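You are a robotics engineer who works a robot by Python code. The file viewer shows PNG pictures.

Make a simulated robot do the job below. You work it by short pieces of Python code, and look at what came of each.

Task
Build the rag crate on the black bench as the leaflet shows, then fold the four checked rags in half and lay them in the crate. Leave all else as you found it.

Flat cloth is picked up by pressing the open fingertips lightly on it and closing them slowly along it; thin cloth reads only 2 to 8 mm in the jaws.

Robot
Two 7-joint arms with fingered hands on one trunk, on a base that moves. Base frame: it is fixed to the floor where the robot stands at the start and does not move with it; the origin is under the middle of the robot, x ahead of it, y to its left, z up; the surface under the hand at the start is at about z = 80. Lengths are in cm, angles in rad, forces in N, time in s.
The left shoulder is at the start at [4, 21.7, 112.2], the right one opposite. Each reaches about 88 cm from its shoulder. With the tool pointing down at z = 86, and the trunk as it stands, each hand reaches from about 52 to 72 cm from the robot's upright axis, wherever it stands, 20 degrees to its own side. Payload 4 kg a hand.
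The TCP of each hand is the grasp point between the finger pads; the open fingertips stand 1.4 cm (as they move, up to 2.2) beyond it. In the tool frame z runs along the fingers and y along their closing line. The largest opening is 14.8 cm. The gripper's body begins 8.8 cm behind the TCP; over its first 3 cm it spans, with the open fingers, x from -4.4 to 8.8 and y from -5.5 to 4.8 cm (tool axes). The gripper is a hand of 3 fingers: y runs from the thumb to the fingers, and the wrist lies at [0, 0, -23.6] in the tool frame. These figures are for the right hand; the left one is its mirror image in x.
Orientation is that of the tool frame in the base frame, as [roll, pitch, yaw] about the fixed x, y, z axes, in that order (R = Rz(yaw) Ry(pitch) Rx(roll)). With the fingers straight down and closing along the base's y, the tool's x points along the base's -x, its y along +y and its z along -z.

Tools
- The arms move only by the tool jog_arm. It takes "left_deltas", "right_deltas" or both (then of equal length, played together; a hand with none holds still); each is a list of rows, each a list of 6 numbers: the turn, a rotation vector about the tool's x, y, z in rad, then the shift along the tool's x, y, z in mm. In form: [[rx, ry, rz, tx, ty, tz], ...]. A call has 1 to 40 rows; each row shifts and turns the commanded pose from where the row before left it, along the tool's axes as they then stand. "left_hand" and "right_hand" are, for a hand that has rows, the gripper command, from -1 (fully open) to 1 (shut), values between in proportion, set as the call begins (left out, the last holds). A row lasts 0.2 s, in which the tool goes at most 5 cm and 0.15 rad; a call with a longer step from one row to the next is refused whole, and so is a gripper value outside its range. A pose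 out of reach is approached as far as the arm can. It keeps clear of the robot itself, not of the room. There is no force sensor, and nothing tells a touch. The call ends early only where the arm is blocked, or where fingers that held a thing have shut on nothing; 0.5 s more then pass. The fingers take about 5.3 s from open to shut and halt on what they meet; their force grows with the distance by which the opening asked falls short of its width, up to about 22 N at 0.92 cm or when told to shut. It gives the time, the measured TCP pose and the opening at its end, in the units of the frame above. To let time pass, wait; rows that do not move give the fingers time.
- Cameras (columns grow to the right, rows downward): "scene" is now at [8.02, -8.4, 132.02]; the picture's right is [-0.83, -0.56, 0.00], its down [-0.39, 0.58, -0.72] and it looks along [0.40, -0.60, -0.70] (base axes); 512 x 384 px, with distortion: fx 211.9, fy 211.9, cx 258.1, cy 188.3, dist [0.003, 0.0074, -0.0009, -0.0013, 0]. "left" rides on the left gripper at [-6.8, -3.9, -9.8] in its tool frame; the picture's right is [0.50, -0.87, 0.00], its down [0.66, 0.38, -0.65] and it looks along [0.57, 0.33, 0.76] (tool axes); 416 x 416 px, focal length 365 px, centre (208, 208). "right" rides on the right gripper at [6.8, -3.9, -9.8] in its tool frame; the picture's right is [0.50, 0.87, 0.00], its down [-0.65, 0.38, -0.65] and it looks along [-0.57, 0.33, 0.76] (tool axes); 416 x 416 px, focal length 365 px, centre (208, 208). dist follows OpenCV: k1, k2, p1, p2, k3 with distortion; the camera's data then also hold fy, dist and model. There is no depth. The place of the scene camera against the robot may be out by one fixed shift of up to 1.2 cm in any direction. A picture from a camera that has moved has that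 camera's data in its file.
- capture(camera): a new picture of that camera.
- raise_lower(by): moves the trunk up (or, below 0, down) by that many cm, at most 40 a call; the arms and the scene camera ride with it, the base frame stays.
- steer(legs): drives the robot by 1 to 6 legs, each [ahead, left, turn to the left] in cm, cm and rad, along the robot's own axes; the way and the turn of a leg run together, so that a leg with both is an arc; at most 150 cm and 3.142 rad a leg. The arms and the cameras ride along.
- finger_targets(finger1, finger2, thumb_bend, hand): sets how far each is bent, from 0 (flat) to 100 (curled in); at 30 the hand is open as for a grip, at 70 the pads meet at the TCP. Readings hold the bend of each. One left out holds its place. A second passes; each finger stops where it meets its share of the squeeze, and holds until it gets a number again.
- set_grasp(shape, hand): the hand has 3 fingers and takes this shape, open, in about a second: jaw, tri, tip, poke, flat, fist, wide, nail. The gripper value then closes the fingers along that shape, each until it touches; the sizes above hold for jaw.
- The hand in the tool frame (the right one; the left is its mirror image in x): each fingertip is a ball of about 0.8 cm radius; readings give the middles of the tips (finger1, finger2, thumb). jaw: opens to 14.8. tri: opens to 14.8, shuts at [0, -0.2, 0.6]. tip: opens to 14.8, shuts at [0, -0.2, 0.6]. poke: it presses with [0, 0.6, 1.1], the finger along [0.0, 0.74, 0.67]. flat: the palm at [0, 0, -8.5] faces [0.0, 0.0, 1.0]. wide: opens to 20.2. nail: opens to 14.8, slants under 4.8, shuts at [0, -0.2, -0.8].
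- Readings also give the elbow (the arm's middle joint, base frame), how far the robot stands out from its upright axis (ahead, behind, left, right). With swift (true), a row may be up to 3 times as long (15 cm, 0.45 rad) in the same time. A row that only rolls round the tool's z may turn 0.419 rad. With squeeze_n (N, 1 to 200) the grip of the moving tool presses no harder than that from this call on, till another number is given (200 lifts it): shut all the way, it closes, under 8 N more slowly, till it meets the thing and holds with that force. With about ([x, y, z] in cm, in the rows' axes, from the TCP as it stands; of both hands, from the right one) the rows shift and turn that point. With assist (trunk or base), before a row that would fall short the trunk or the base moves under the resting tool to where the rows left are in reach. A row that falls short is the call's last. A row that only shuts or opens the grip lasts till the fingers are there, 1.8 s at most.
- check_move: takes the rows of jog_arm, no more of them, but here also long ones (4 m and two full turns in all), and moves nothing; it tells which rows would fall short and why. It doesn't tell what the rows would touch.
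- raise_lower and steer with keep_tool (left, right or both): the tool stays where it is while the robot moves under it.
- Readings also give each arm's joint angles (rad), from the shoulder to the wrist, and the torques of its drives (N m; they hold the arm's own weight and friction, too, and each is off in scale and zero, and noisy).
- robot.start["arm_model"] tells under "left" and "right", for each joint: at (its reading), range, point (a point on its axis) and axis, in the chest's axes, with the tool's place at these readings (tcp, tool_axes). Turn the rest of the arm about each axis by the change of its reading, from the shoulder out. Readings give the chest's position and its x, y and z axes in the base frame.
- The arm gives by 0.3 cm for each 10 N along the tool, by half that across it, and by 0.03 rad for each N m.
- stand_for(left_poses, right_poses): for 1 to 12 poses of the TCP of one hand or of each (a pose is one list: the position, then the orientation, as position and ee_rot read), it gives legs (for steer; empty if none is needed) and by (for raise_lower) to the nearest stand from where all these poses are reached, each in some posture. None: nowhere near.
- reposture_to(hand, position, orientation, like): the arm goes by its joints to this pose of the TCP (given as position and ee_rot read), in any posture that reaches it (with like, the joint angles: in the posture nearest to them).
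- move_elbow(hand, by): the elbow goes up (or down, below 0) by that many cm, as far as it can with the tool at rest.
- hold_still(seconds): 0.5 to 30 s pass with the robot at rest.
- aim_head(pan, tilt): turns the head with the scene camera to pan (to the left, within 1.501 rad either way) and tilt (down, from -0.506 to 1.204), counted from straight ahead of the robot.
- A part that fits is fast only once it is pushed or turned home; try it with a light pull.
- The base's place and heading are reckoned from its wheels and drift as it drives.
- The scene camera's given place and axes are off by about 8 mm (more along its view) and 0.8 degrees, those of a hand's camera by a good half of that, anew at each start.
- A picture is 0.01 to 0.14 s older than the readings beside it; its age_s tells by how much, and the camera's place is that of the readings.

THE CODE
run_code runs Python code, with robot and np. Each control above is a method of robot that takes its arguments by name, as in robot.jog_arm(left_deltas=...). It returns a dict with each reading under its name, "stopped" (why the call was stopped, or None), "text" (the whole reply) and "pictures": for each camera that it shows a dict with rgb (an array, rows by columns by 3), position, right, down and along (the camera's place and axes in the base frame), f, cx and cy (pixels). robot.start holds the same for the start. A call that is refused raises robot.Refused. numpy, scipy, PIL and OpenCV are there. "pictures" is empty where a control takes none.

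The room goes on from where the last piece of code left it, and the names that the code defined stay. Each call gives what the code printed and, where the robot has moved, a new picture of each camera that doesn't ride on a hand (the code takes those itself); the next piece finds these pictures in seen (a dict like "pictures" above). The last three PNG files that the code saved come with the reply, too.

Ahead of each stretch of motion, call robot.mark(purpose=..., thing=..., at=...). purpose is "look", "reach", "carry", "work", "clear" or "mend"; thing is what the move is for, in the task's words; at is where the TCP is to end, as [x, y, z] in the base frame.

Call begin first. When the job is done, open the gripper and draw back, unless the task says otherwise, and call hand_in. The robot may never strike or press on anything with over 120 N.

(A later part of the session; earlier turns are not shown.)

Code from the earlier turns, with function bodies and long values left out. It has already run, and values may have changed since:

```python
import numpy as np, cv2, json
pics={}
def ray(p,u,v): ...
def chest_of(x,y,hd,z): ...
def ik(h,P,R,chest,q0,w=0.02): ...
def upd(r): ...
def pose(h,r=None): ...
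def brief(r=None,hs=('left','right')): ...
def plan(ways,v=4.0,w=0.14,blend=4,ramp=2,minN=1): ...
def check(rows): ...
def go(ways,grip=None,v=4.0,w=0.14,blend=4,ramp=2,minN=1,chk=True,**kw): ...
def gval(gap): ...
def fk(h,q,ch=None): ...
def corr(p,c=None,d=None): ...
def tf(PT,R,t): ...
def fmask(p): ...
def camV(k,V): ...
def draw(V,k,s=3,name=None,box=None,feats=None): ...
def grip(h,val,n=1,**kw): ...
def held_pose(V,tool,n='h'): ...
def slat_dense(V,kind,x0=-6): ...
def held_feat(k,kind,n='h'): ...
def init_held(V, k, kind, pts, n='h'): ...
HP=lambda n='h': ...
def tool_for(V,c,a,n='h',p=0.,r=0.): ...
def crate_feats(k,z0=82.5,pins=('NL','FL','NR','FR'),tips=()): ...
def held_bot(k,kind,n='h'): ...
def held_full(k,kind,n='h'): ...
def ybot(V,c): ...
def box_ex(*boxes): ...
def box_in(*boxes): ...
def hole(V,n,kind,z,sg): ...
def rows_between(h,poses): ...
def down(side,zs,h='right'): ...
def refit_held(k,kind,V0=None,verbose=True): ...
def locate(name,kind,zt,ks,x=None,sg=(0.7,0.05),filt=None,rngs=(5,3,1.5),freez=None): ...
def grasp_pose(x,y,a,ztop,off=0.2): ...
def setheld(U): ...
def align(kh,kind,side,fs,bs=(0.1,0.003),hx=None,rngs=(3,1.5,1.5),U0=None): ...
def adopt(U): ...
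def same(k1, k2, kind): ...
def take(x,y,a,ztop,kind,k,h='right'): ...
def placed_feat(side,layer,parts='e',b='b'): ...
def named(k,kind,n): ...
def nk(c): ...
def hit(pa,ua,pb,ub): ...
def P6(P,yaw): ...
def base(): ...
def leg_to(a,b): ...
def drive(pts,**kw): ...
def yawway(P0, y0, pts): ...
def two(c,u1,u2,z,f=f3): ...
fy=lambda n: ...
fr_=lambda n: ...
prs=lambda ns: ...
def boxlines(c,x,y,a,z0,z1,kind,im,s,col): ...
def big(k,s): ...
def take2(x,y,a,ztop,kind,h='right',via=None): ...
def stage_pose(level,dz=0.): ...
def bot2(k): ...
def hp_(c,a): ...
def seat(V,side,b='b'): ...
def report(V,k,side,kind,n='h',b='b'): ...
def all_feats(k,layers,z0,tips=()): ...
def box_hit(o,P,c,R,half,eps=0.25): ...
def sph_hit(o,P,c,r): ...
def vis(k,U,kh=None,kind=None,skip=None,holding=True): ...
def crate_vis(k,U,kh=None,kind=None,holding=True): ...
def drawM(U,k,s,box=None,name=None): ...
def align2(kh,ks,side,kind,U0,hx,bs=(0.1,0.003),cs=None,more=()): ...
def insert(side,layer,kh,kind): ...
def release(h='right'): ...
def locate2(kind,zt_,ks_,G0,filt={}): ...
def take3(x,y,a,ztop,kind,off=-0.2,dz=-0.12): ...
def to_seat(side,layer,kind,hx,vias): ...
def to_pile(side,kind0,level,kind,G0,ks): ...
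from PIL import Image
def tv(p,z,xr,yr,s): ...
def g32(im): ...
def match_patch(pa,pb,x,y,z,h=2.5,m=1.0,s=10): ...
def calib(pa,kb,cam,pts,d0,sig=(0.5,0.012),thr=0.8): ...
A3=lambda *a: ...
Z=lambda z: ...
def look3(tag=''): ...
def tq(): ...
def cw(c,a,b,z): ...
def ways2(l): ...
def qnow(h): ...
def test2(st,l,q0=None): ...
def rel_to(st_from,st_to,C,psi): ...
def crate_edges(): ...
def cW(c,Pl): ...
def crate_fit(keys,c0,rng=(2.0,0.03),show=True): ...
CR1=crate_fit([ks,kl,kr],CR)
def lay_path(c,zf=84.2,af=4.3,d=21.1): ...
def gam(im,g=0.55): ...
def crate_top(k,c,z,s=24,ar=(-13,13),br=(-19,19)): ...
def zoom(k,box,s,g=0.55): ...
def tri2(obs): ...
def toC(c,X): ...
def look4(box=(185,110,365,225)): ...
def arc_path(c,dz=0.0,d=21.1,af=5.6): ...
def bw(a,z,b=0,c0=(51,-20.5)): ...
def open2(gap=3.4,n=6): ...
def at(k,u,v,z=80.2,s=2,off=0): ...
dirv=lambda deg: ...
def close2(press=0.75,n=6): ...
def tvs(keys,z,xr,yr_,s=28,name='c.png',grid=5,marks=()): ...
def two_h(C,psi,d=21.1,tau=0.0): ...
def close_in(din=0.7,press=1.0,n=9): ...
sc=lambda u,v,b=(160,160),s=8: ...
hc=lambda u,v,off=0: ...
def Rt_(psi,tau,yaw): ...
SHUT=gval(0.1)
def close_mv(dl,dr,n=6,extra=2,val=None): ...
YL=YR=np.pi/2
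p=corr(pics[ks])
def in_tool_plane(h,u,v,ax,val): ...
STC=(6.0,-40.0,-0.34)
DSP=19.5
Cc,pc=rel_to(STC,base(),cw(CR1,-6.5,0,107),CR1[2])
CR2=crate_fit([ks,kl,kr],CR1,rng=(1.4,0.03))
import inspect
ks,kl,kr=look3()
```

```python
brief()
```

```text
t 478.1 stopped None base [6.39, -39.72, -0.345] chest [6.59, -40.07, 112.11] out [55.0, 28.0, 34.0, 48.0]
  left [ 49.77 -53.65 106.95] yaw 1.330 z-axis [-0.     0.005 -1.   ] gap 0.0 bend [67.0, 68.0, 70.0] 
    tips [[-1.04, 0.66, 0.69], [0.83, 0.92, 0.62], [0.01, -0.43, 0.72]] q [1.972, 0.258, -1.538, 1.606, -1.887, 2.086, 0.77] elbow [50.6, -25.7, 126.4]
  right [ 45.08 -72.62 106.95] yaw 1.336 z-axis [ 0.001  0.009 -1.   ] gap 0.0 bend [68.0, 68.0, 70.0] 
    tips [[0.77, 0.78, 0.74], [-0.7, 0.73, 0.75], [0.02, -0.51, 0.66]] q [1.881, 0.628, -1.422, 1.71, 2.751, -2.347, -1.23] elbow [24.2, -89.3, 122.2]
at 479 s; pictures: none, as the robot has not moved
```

```python
psi=CR2[2]
def W(a,z,tau=0.0,b=0.0,d=None): return (cw(CR2,a,b,z),psi,DSP if d is None else d,tau)
print(toC(CR2,pose('left')[0]),toC(CR2,pose('right')[0]))
robot.mark(purpose='carry',thing='blue checked rag',at=list(map(float,cw(CR2,4.3,0,83.8))))
r=go(ways2([W(-6.5,101),W(-7,99),W(-9.0,96.5)]),v=2.0)
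brief()
ks,kl,kr=look4()
```

```text
[ -6.638   9.469 106.95 ] [ -6.721 -10.072 106.95 ]
t 482.0 stopped None base [6.4, -39.7, -0.345] chest [6.64, -39.91, 112.11] out [52.0, 28.0, 35.0, 50.0]
  left [ 47.61 -52.66  96.52] yaw 1.332 z-axis [-0.001  0.003 -1.   ] gap 0.0 bend [67.0, 68.0, 70.0] 
    tips [[-1.04, 0.66, 0.69], [0.83, 0.92, 0.62], [0.01, -0.43, 0.72]] q [1.772, 0.295, -1.56, 1.834, -2.0, 1.936, 1.016] elbow [52.9, -25.1, 119.3]
  right [ 42.97 -71.57  96.64] yaw 1.336 z-axis [ 0.003 -0.004 -1.   ] gap 0.0 bend [68.0, 68.0, 70.0] 
    tips [[0.77, 0.78, 0.74], [-0.7, 0.73, 0.75], [0.02, -0.51, 0.66]] q [1.637, 0.689, -1.382, 1.946, 2.477, -2.208, -1.196] elbow [23.8, -91.2, 114.7]
s221 l222 r223
at 483 s; pictures: scene, a.png, b.png
```

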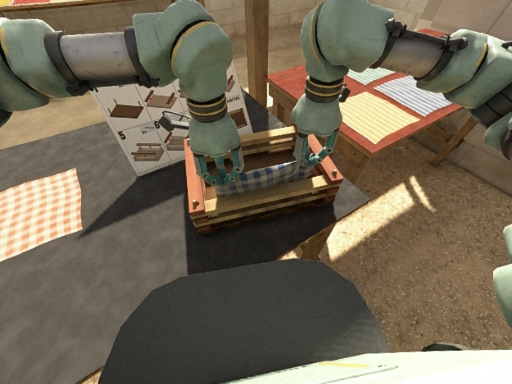

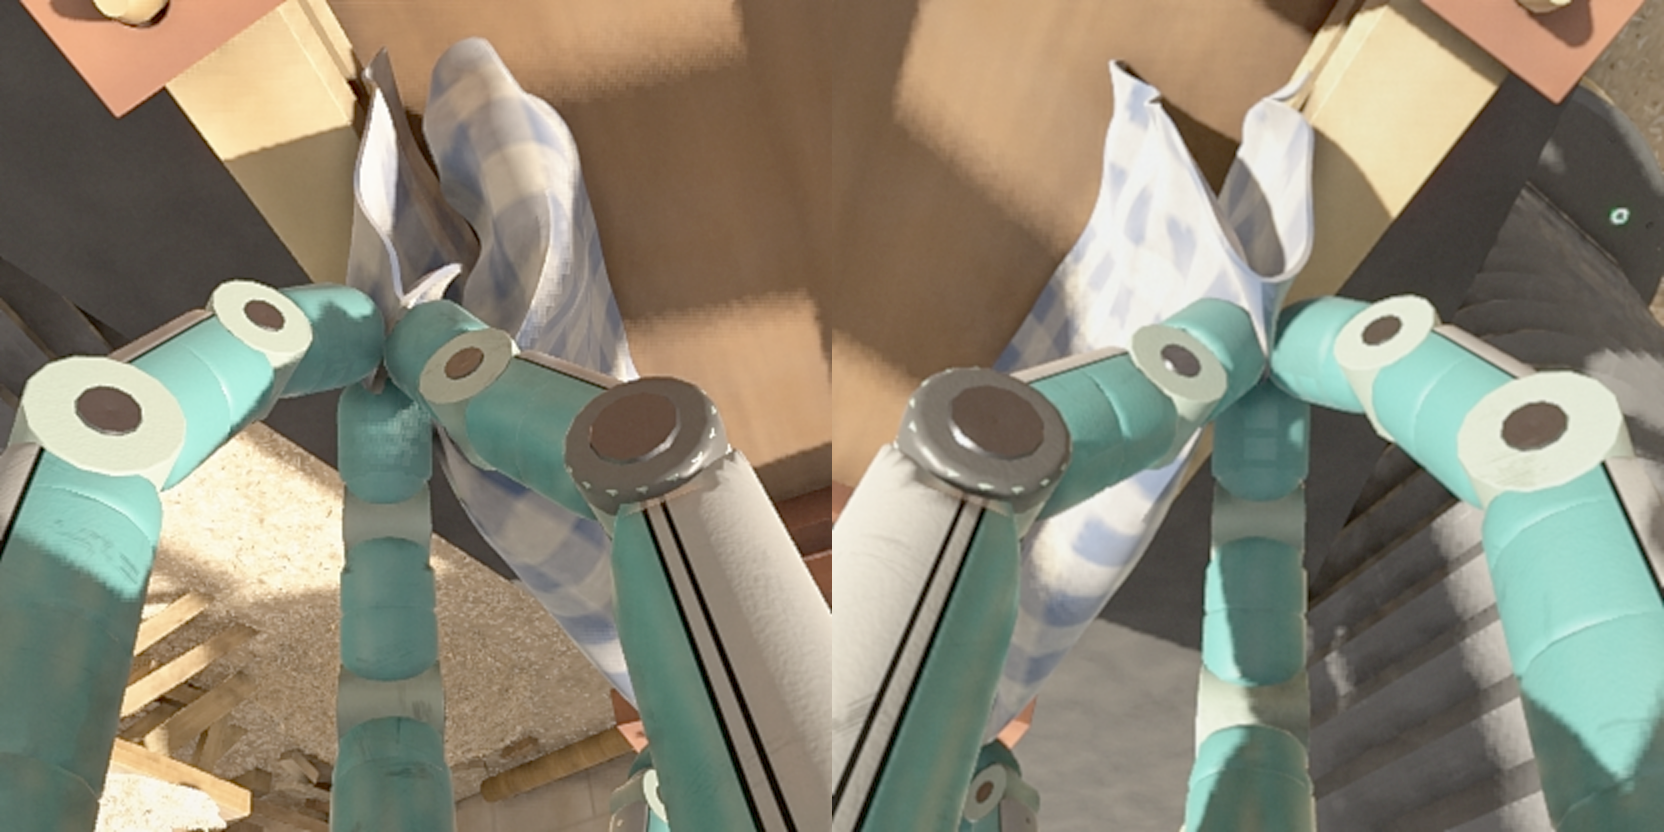

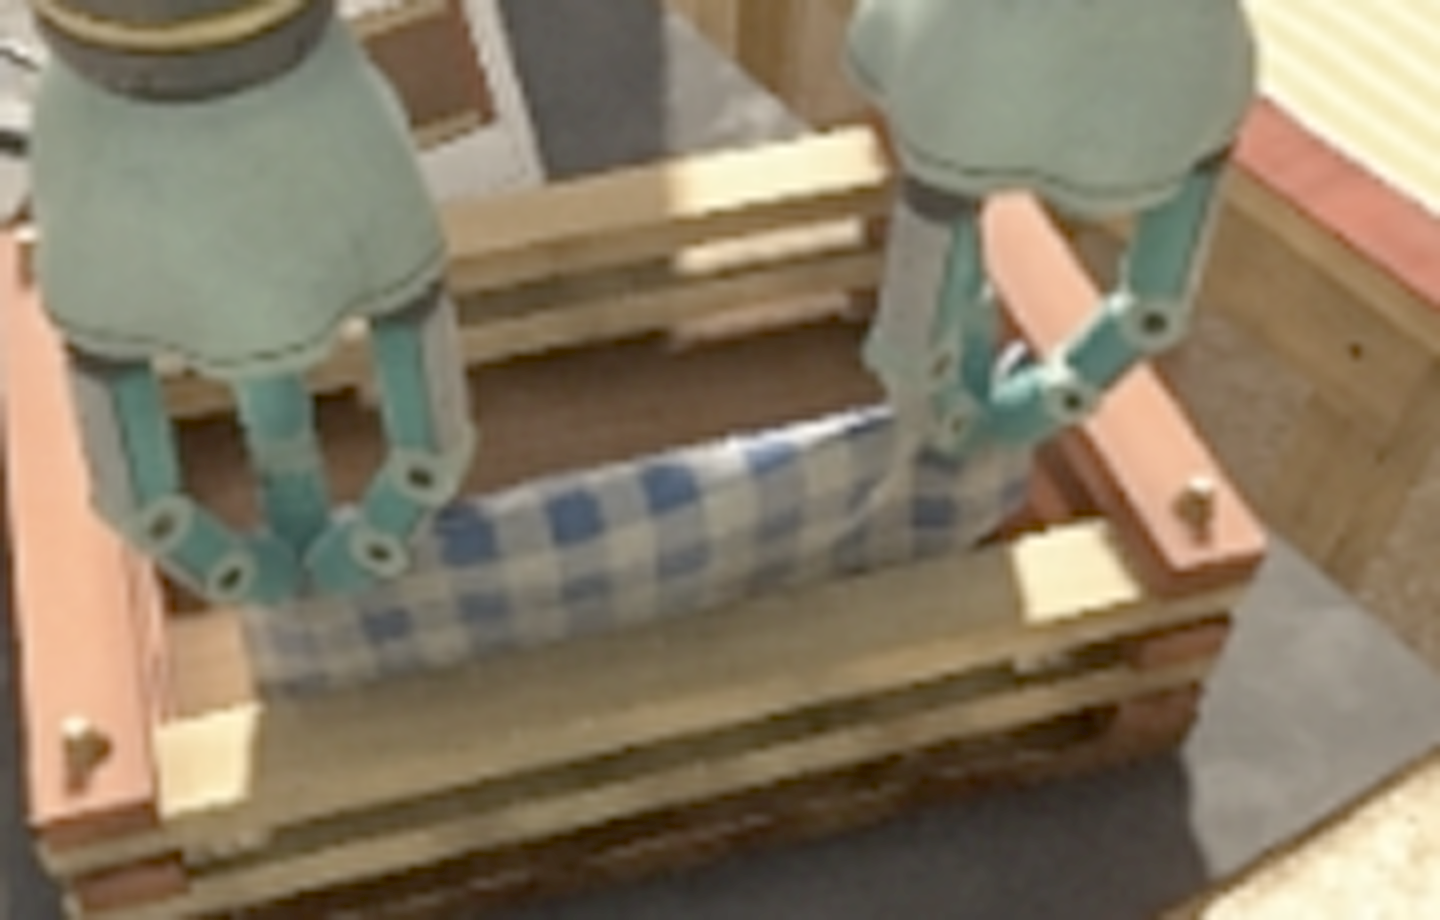

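```python
r=go(ways2([W(-7.6,95.6),W(-4.5,94.2,0.05),W(-1,91.6,0.1)]),v=1.1)
brief()
ks,kl,kr=look4()
```

```text
t 486.8 stopped None base [6.4, -39.7, -0.343] chest [6.68, -39.91, 112.09] out [59.0, 28.0, 35.0, 47.0]
  left [ 55.31 -54.7   91.55] yaw 1.334 z-axis [ 0.098 -0.027 -0.995] gap 0.0 bend [67.0, 68.0, 70.0] 
    tips [[-1.04, 0.66, 0.69], [0.83, 0.92, 0.62], [0.01, -0.43, 0.72]] q [1.696, 0.278, -1.651, 1.648, -2.129, 1.815, 0.906] elbow [53.2, -25.9, 116.5]
  right [ 50.66 -73.67  91.52] yaw 1.330 z-axis [ 0.097 -0.022 -0.995] gap 0.0 bend [68.0, 68.0, 70.0] 
    tips [[0.77, 0.78, 0.74], [-0.72, 0.71, 0.77], [0.02, -0.51, 0.66]] q [1.428, 0.6, -1.251, 1.73, 2.182, -2.206, -1.382] elbow [26.2, -89.2, 108.6]
s224 l225 r226
at 488 s; pictures: scene, a.png, b.png
```

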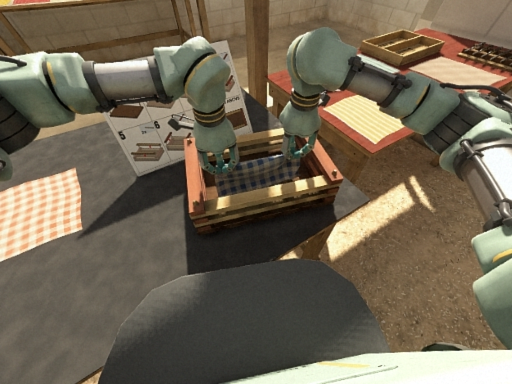

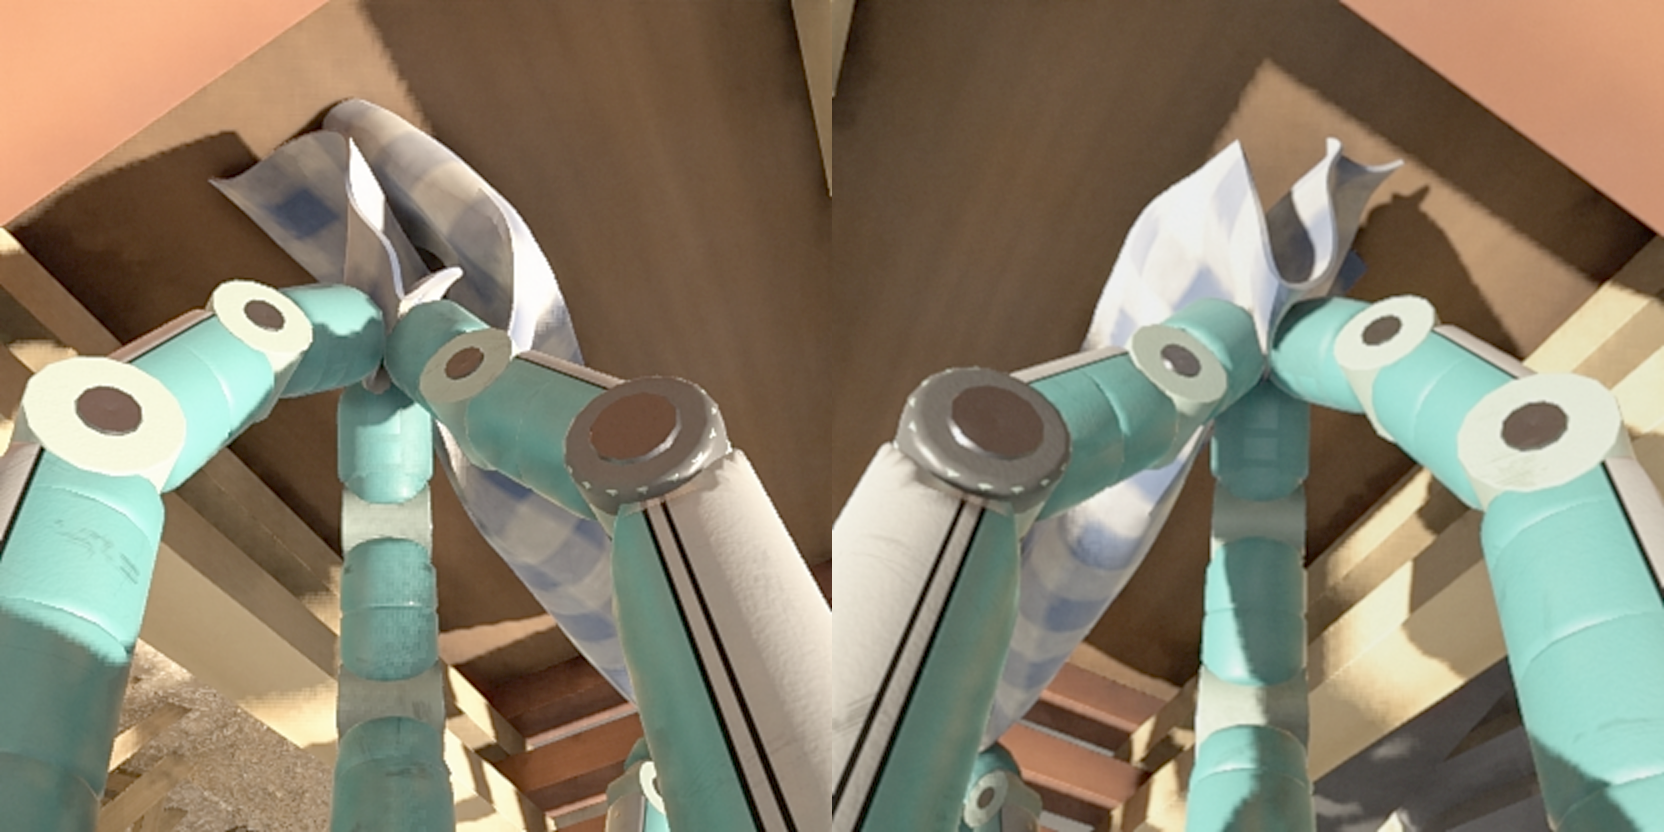

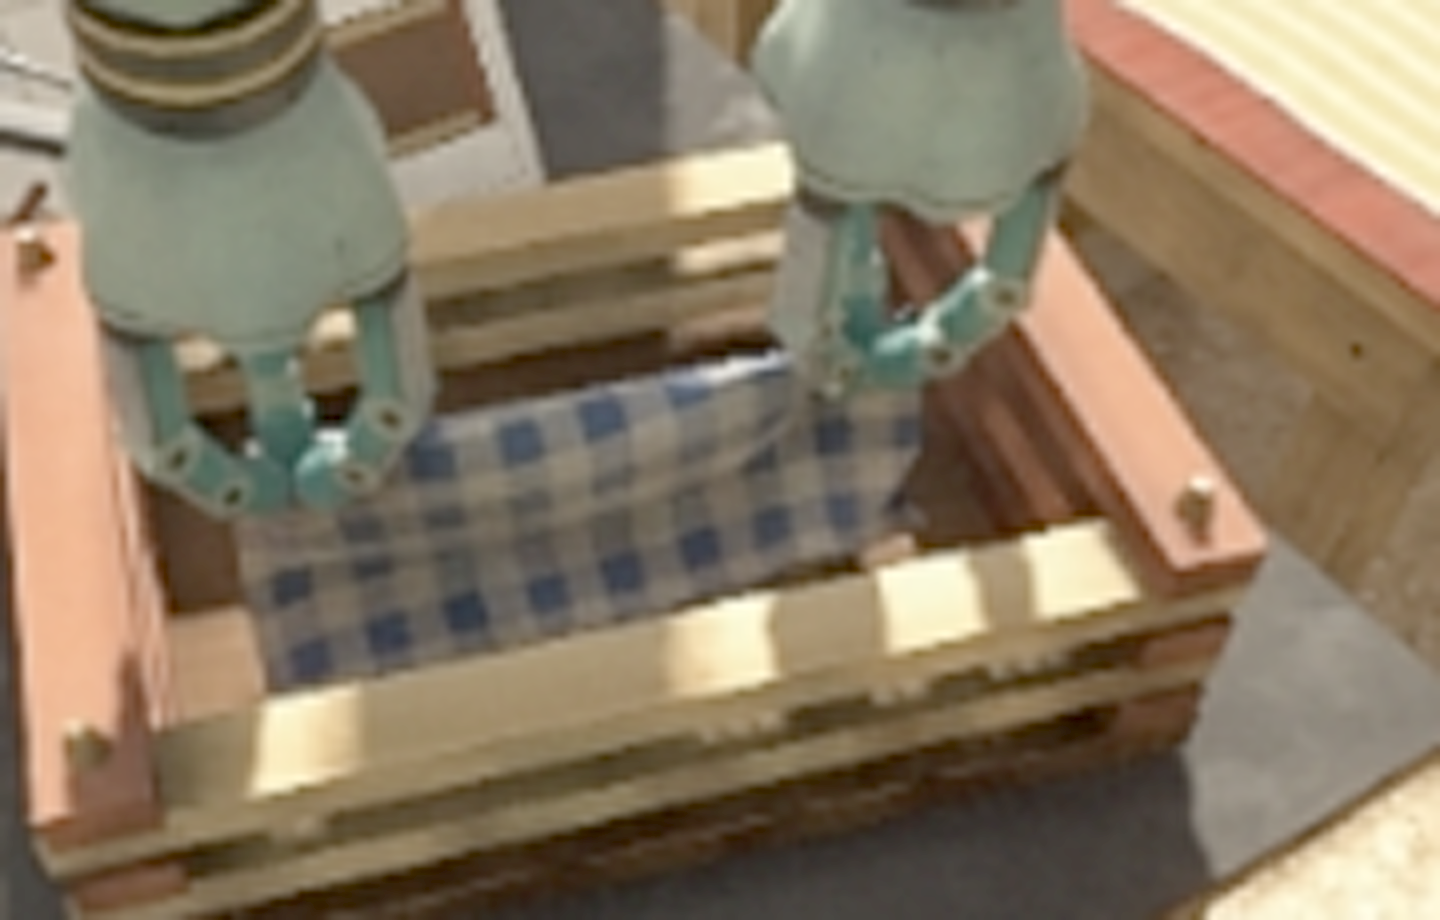

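```python
for nm,k,u,v,off in [('L near corner',kl,210,180,0),('L near mid',kl,325,130,0),('L far flap',kl,350,100,0),('R near corner',kr,1402,162,832),('R near shadow',kr,1425,188,832),('R bump',kr,1333,140,832),('R far pt',kr,1238,142,832),('R blue',kr,1365,265,832)]:
    print(nm,[toC(CR2,at(k,u,v,z,off=off)).round(1) for z in (82.1,83.5)])
Image.fromarray(np.hstack([crate_top(k,CR2,82.2,s=20) for k in (kl,kr)])).save('c.png')
```

```text
L near corner [array([-4.5, 12.2, 82.1]), array([-4. , 12.5, 83.5])]
L near mid [array([-1.2, 11.7, 82.1]), array([-0.9, 12.1, 83.5])]
L far flap [array([-0.2, 12. , 82.1]), array([-0. , 12.3, 83.5])]
R near corner [array([ -3.5, -12.3,  82.1]), array([ -3.2, -12.6,  83.5])]
R near shadow [array([ -4.5, -12. ,  82.1]), array([ -4. , -12.4,  83.5])]
R bump [array([ -1.7, -11.8,  82.1]), array([ -1.4, -12.1,  83.5])]
R far pt [array([  0.4, -10.4,  82.1]), array([  0.5, -10.8,  83.5])]
R blue [array([-4.5, -9.3, 82.1]), array([-4.1, -9.9, 83.5])]
at 488 s; pictures: c.png
```

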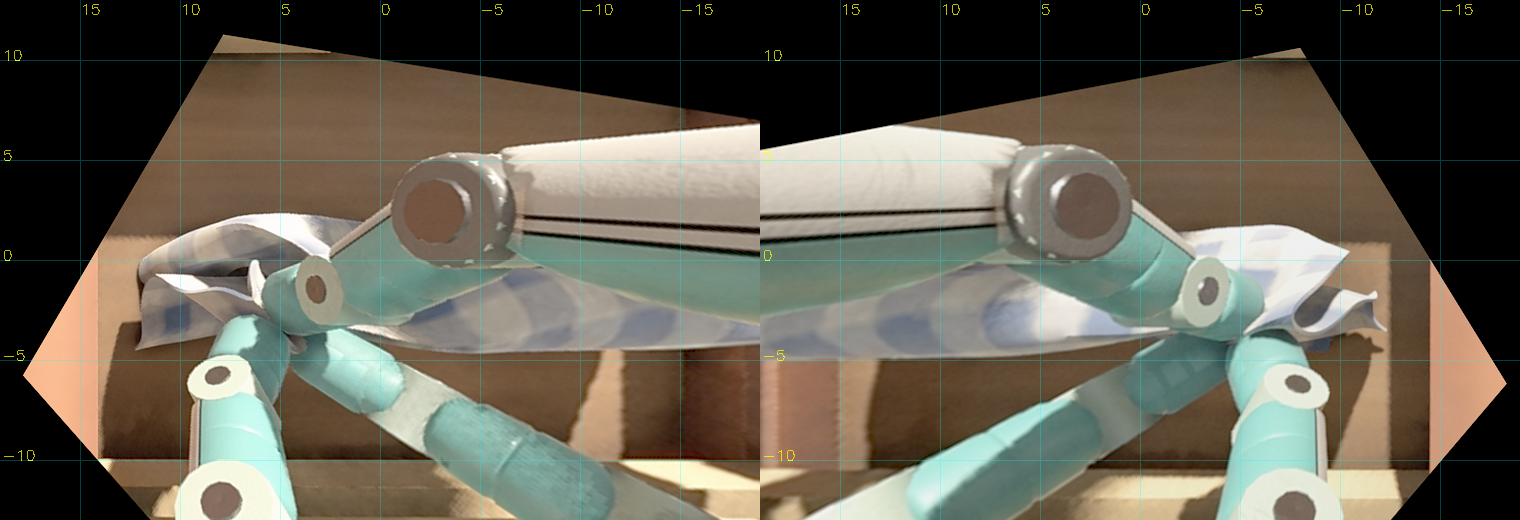

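```python
L=[W(2.4,88.3,0.27),W(4.9,85.7,0.42),W(6.1,84.2,0.5)]
test2(base(),L)
rows=plan(ways2(L),1.1,0.14,4,2,1); print(check(rows)[1])
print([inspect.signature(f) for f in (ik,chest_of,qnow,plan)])
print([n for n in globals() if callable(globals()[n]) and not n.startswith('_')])
# thumb joints in tool frame from right camera
p=corr(pics[kr]); P,R=pose('right')
for u,v in [(1180-832,360),(985-832,425)]:
    d=np.array(p['right'])*(u/2-p['cx'])/p['f']+np.array(p['down'])*(v/2-p['cy'])/p['f']+np.array(p['along'])
    o=R.T@(np.array(p['position'])-P); dd=R.T@d
    for x in (0.9,1.2): print((o+dd*(x-o[0])/dd[0]).round(2))
```

```text
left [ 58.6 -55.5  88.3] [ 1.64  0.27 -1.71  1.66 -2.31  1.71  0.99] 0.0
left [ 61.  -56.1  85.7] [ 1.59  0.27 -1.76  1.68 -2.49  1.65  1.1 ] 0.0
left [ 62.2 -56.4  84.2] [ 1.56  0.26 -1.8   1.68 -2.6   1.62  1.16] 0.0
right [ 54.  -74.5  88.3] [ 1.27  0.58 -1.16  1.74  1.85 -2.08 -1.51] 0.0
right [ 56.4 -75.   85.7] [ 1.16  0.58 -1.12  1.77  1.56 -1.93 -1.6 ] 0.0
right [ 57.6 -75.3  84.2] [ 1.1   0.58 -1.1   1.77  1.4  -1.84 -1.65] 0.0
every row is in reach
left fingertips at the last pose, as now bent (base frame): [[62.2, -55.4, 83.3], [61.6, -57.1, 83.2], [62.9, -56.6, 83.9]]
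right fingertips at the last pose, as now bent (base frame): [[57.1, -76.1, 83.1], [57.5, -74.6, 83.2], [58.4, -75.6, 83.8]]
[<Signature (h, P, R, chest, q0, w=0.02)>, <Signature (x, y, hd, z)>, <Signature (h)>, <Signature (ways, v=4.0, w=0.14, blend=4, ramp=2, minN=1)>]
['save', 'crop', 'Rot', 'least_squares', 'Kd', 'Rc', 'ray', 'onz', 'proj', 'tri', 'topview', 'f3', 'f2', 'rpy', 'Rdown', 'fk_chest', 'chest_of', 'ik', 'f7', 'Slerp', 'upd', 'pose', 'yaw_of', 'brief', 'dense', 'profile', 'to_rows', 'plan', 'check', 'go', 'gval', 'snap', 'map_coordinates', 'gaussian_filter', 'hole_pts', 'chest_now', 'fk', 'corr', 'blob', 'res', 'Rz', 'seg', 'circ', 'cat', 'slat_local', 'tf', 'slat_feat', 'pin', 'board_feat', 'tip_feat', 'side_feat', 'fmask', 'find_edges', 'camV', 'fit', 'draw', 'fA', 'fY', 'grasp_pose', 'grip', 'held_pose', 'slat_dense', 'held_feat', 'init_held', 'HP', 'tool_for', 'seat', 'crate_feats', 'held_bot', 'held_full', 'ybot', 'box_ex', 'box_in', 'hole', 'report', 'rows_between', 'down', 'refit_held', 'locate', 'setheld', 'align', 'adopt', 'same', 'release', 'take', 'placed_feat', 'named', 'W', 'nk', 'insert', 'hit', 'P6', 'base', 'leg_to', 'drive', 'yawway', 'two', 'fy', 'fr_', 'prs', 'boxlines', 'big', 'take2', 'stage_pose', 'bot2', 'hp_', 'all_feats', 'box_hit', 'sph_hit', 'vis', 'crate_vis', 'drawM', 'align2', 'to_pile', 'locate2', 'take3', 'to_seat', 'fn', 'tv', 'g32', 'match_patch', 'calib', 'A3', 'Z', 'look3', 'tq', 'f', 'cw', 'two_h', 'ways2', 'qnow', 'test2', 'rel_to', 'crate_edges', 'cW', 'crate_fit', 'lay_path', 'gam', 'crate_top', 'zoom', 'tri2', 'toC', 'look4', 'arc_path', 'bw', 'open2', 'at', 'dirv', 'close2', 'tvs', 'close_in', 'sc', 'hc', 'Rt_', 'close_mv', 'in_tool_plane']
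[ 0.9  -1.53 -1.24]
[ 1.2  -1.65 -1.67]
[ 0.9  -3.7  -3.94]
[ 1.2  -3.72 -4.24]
at 491 s; pictures: scene
```

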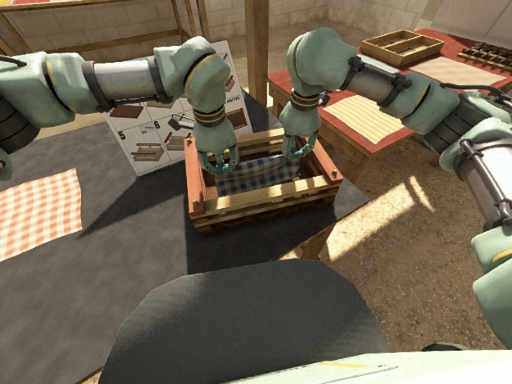

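```python
def armpts(h,q): return fk(h,q)[2]
for h,q in (('left',[1.56,0.26,-1.8,1.68,-2.6,1.62,1.16]),('right',[1.1,0.58,-1.1,1.77,1.4,-1.84,-1.65])):
    pts=armpts(h,q); print(h,[toC(CR2,p).round(1).tolist() for p in pts[3:]])
    pts=armpts(h,qnow(h)); print(' now',[toC(CR2,p).round(1).tolist() for p in pts[3:]])
```

```text
left [[-9.4, 36.8, 111.0], [-6.0, 28.3, 108.9], [-5.3, 9.9, 104.6], [-2.7, 9.9, 99.8]]
 now [[-9.7, 37.4, 116.3], [-5.8, 28.9, 116.2], [-3.8, 10.1, 115.2], [-3.2, 10.1, 109.7]]
right [[-23.3, -29.8, 98.9], [-15.9, -24.2, 100.1], [-5.2, -9.4, 104.9], [-2.5, -9.4, 100.0]]
 now [[-21.0, -30.5, 108.6], [-13.7, -24.9, 110.6], [-3.8, -9.5, 115.3], [-3.2, -9.5, 109.8]]
at 491 s; pictures: none, as the robot has not moved
```

```python
robot.mark(purpose='carry',thing='blue checked rag',at=list(map(float,cw(CR2,6.1,0,84.2))))
r=go(ways2(L),v=1.2,w=0.1)
brief()
ks,kl,kr=look4()
```

```text
t 494.2 stopped None base [6.4, -39.7, -0.345] chest [6.59, -39.88, 112.16] out [63.0, 28.0, 35.0, 47.0]
  left [ 62.16 -56.46  84.42] yaw 1.334 z-axis [ 0.465 -0.117 -0.877] gap 0.0 bend [67.0, 68.0, 70.0] 
    tips [[-1.04, 0.66, 0.69], [0.67, 0.88, 0.75], [0.02, -0.51, 0.73]] q [1.574, 0.265, -1.801, 1.696, -2.595, 1.614, 1.178] elbow [53.4, -26.4, 111.7]
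  right [ 57.63 -75.3   84.21] yaw 1.334 z-axis [ 0.466 -0.111 -0.878] gap 0.0 bend [68.0, 68.0, 70.0] 
    tips [[0.77, 0.78, 0.74], [-0.7, 0.85, 0.65], [0.02, -0.51, 0.66]] q [1.063, 0.569, -1.038, 1.784, 1.401, -1.897, -1.656] elbow [23.9, -87.6, 97.9]
s227 l228 r229
at 494 s; pictures: scene, a.png, b.png
```

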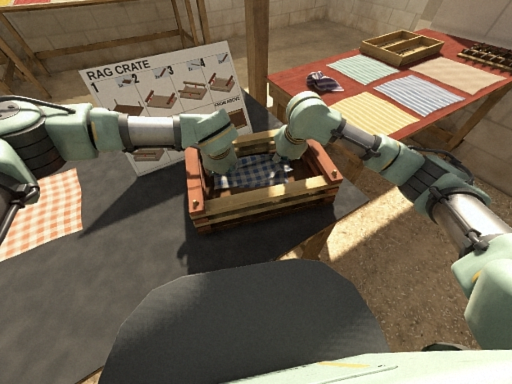

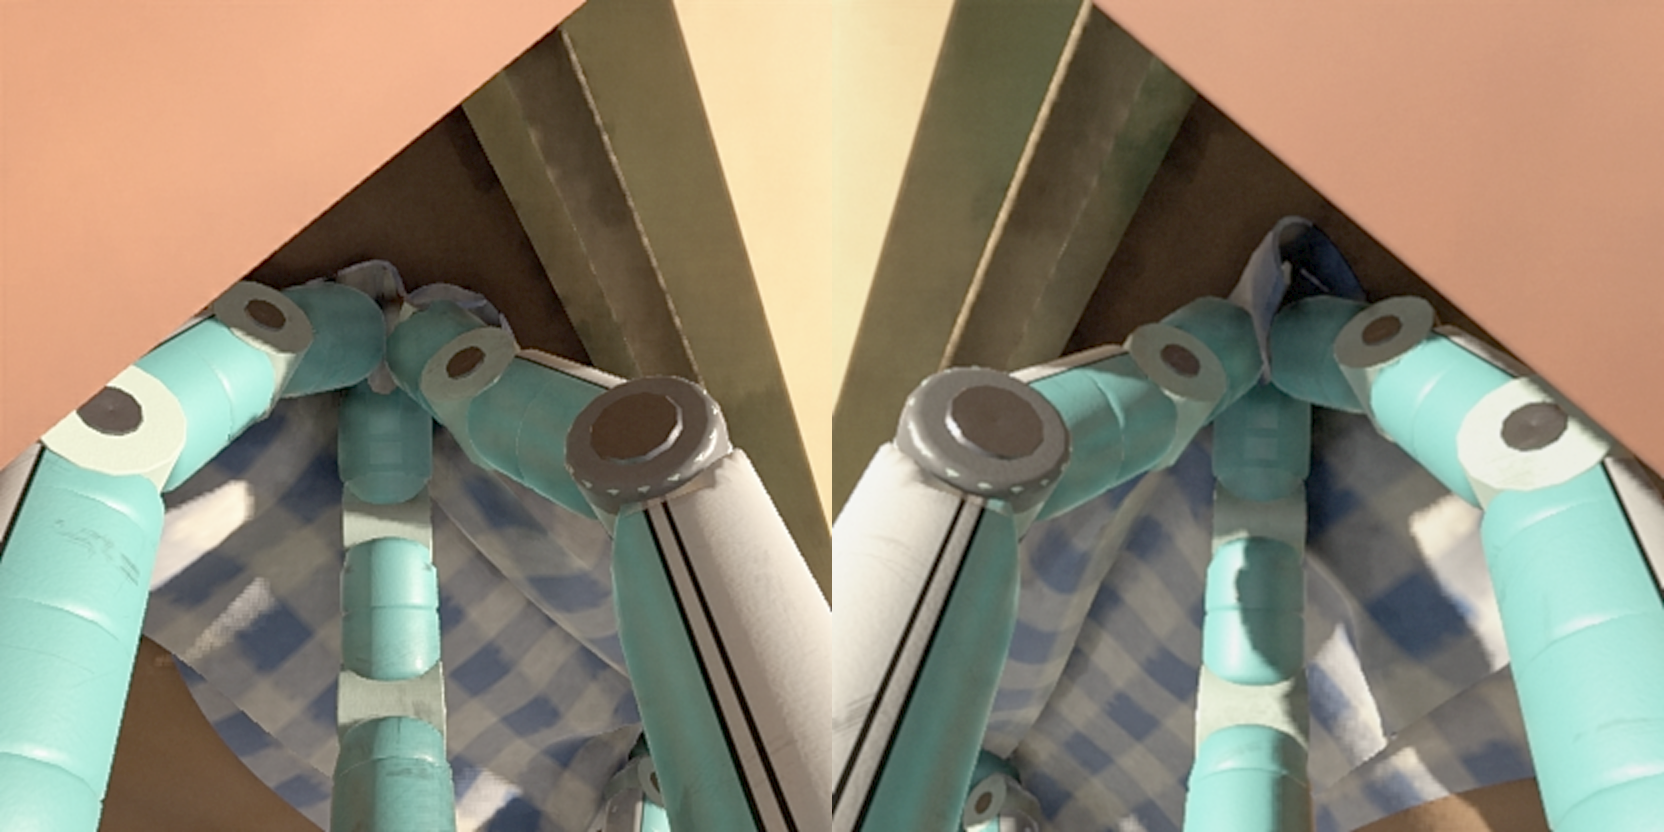

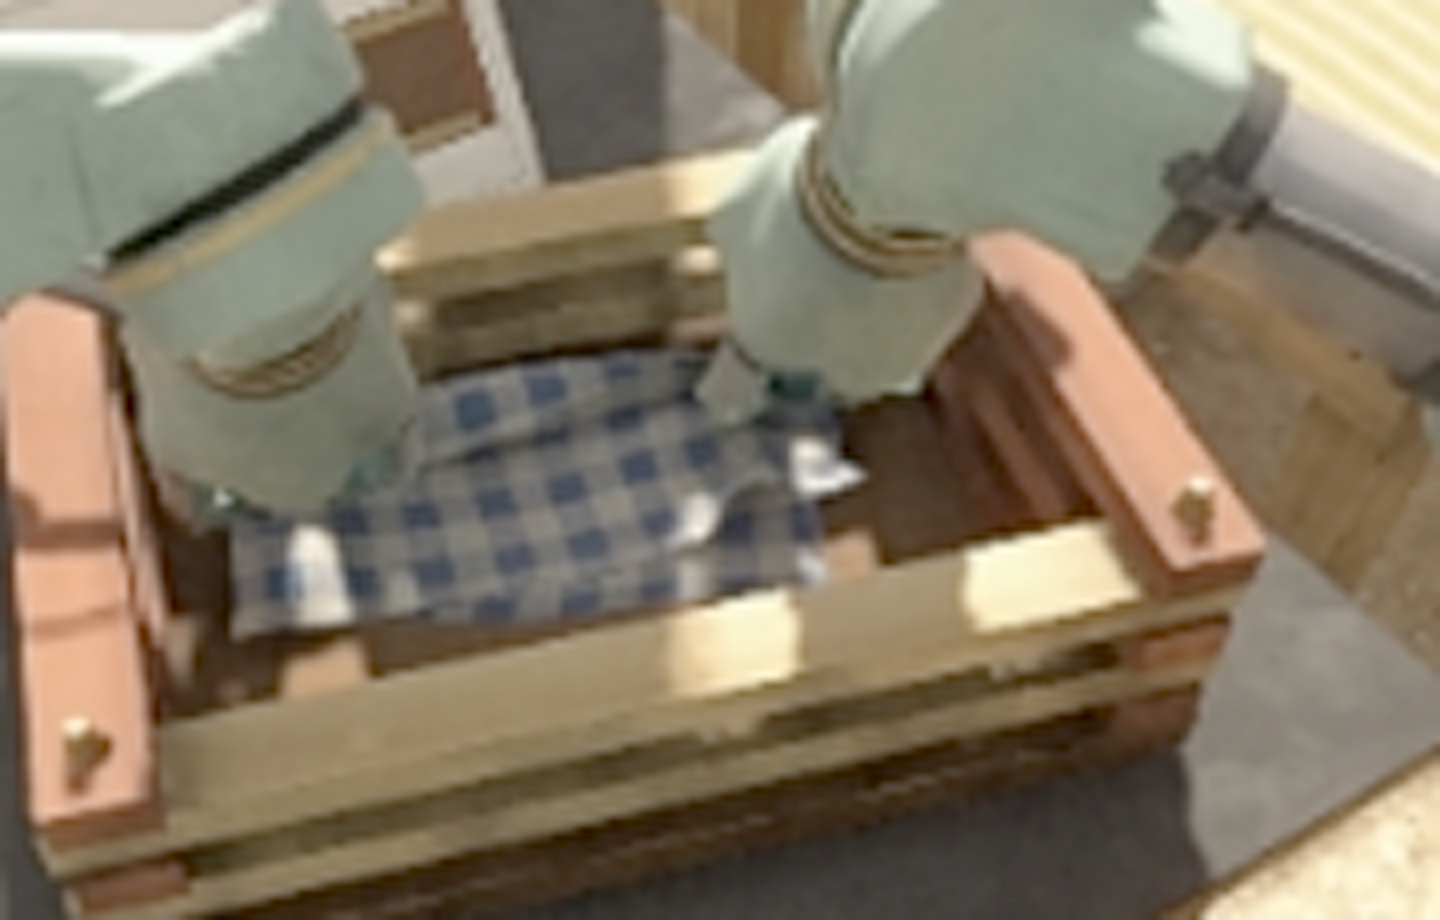

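```python
Image.fromarray(np.vstack([crate_top(ks,CR2,82.3,s=22),np.hstack([crate_top(k,CR2,82.3,s=11) for k in (kl,kr)])])).save('c.png')
Image.fromarray(np.hstack([crate_top(k,CR2,82.3,s=22) for k in (kl,kr)])).save('a.png')
```

```text
at 494 s; pictures: c.png, a.png
```

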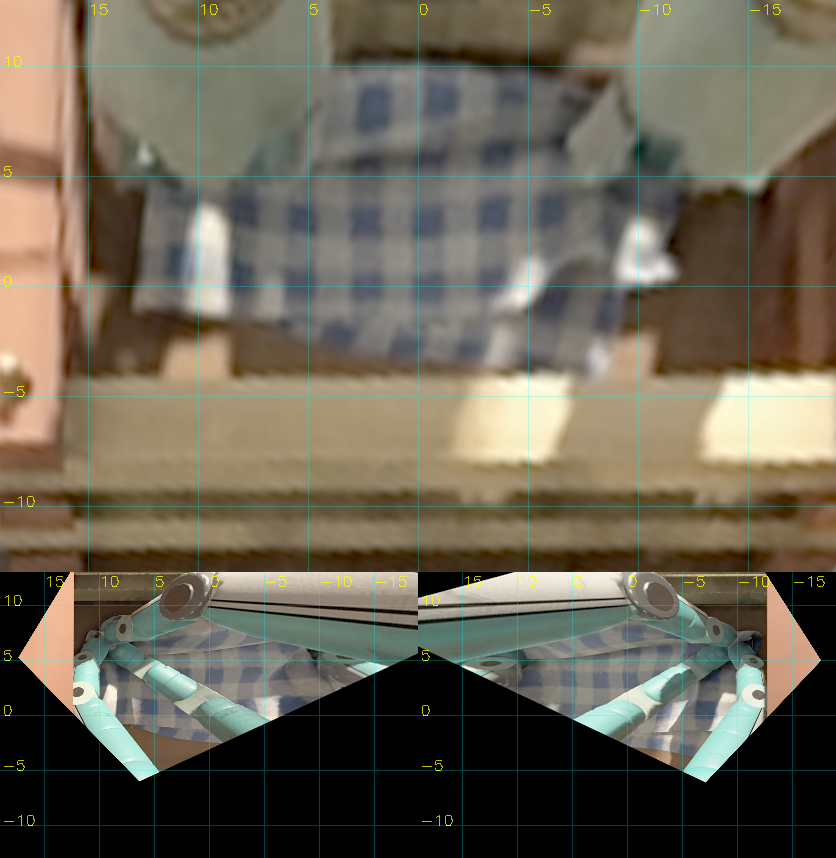

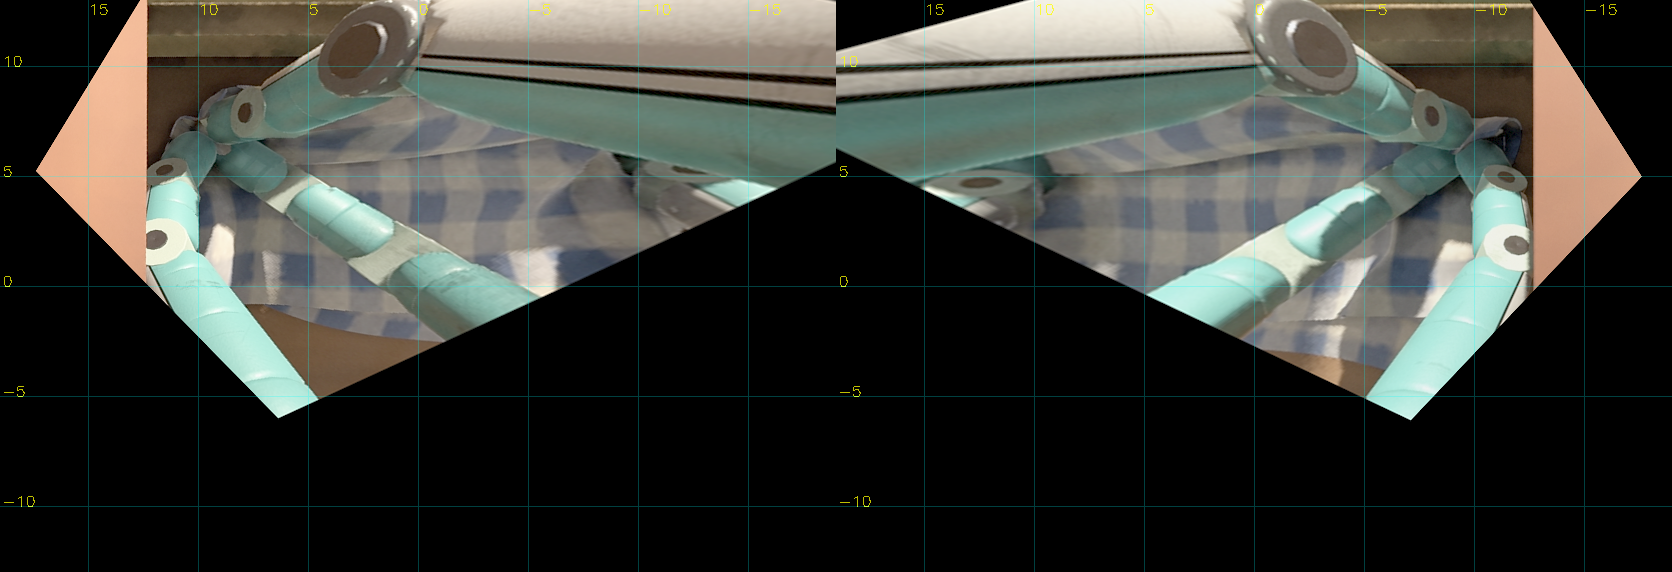

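```python
robot.mark(purpose='clear',thing='blue checked rag',at=list(map(float,cw(CR2,2,0,97))))
rows=[[0]*6]*4
r=upd(robot.jog_arm(left_deltas=rows,right_deltas=rows,left_hand=gval(2.4),right_hand=gval(2.4)))
r=go(ways2([W(6.1,86.5,0.48),W(6.0,89.5,0.4),W(4.5,94,0.2),W(2.5,97,0.0)]),v=2.0,w=0.1)
brief()
ks,kl,kr=look4()
Image.fromarray(np.hstack([crate_top(k,CR2,82.4,s=22) for k in (kl,kr)])).save('c.png')
```

```text
t 498.7 stopped None base [6.4, -39.7, -0.345] chest [6.71, -39.91, 112.15] out [64.0, 28.0, 33.0, 44.0]
  left [ 58.74 -55.55  97.04] yaw 1.334 z-axis [ 0.004  0.001 -1.   ] gap 2.38 bend [63.0, 64.0, 64.0] 
    tips [[-1.7, 0.94, 0.63], [1.7, 1.02, 0.63], [0.0, -1.92, 0.59]] q [1.798, 0.215, -1.665, 1.346, -1.972, 1.916, 0.609] elbow [52.2, -28.0, 120.1]
  right [ 54.13 -74.41  97.03] yaw 1.334 z-axis [ 0.001 -0.004 -1.   ] gap 2.52 bend [64.0, 63.0, 63.0] 
    tips [[1.7, 0.99, 0.57], [-1.85, 1.0, 0.6], [0.05, -1.91, 0.57]] q [1.59, 0.483, -1.307, 1.412, 2.396, -2.33, -1.461] elbow [29.5, -86.3, 113.6]
s230 l231 r232
at 499 s; pictures: scene, a.png, b.png, c.png
```

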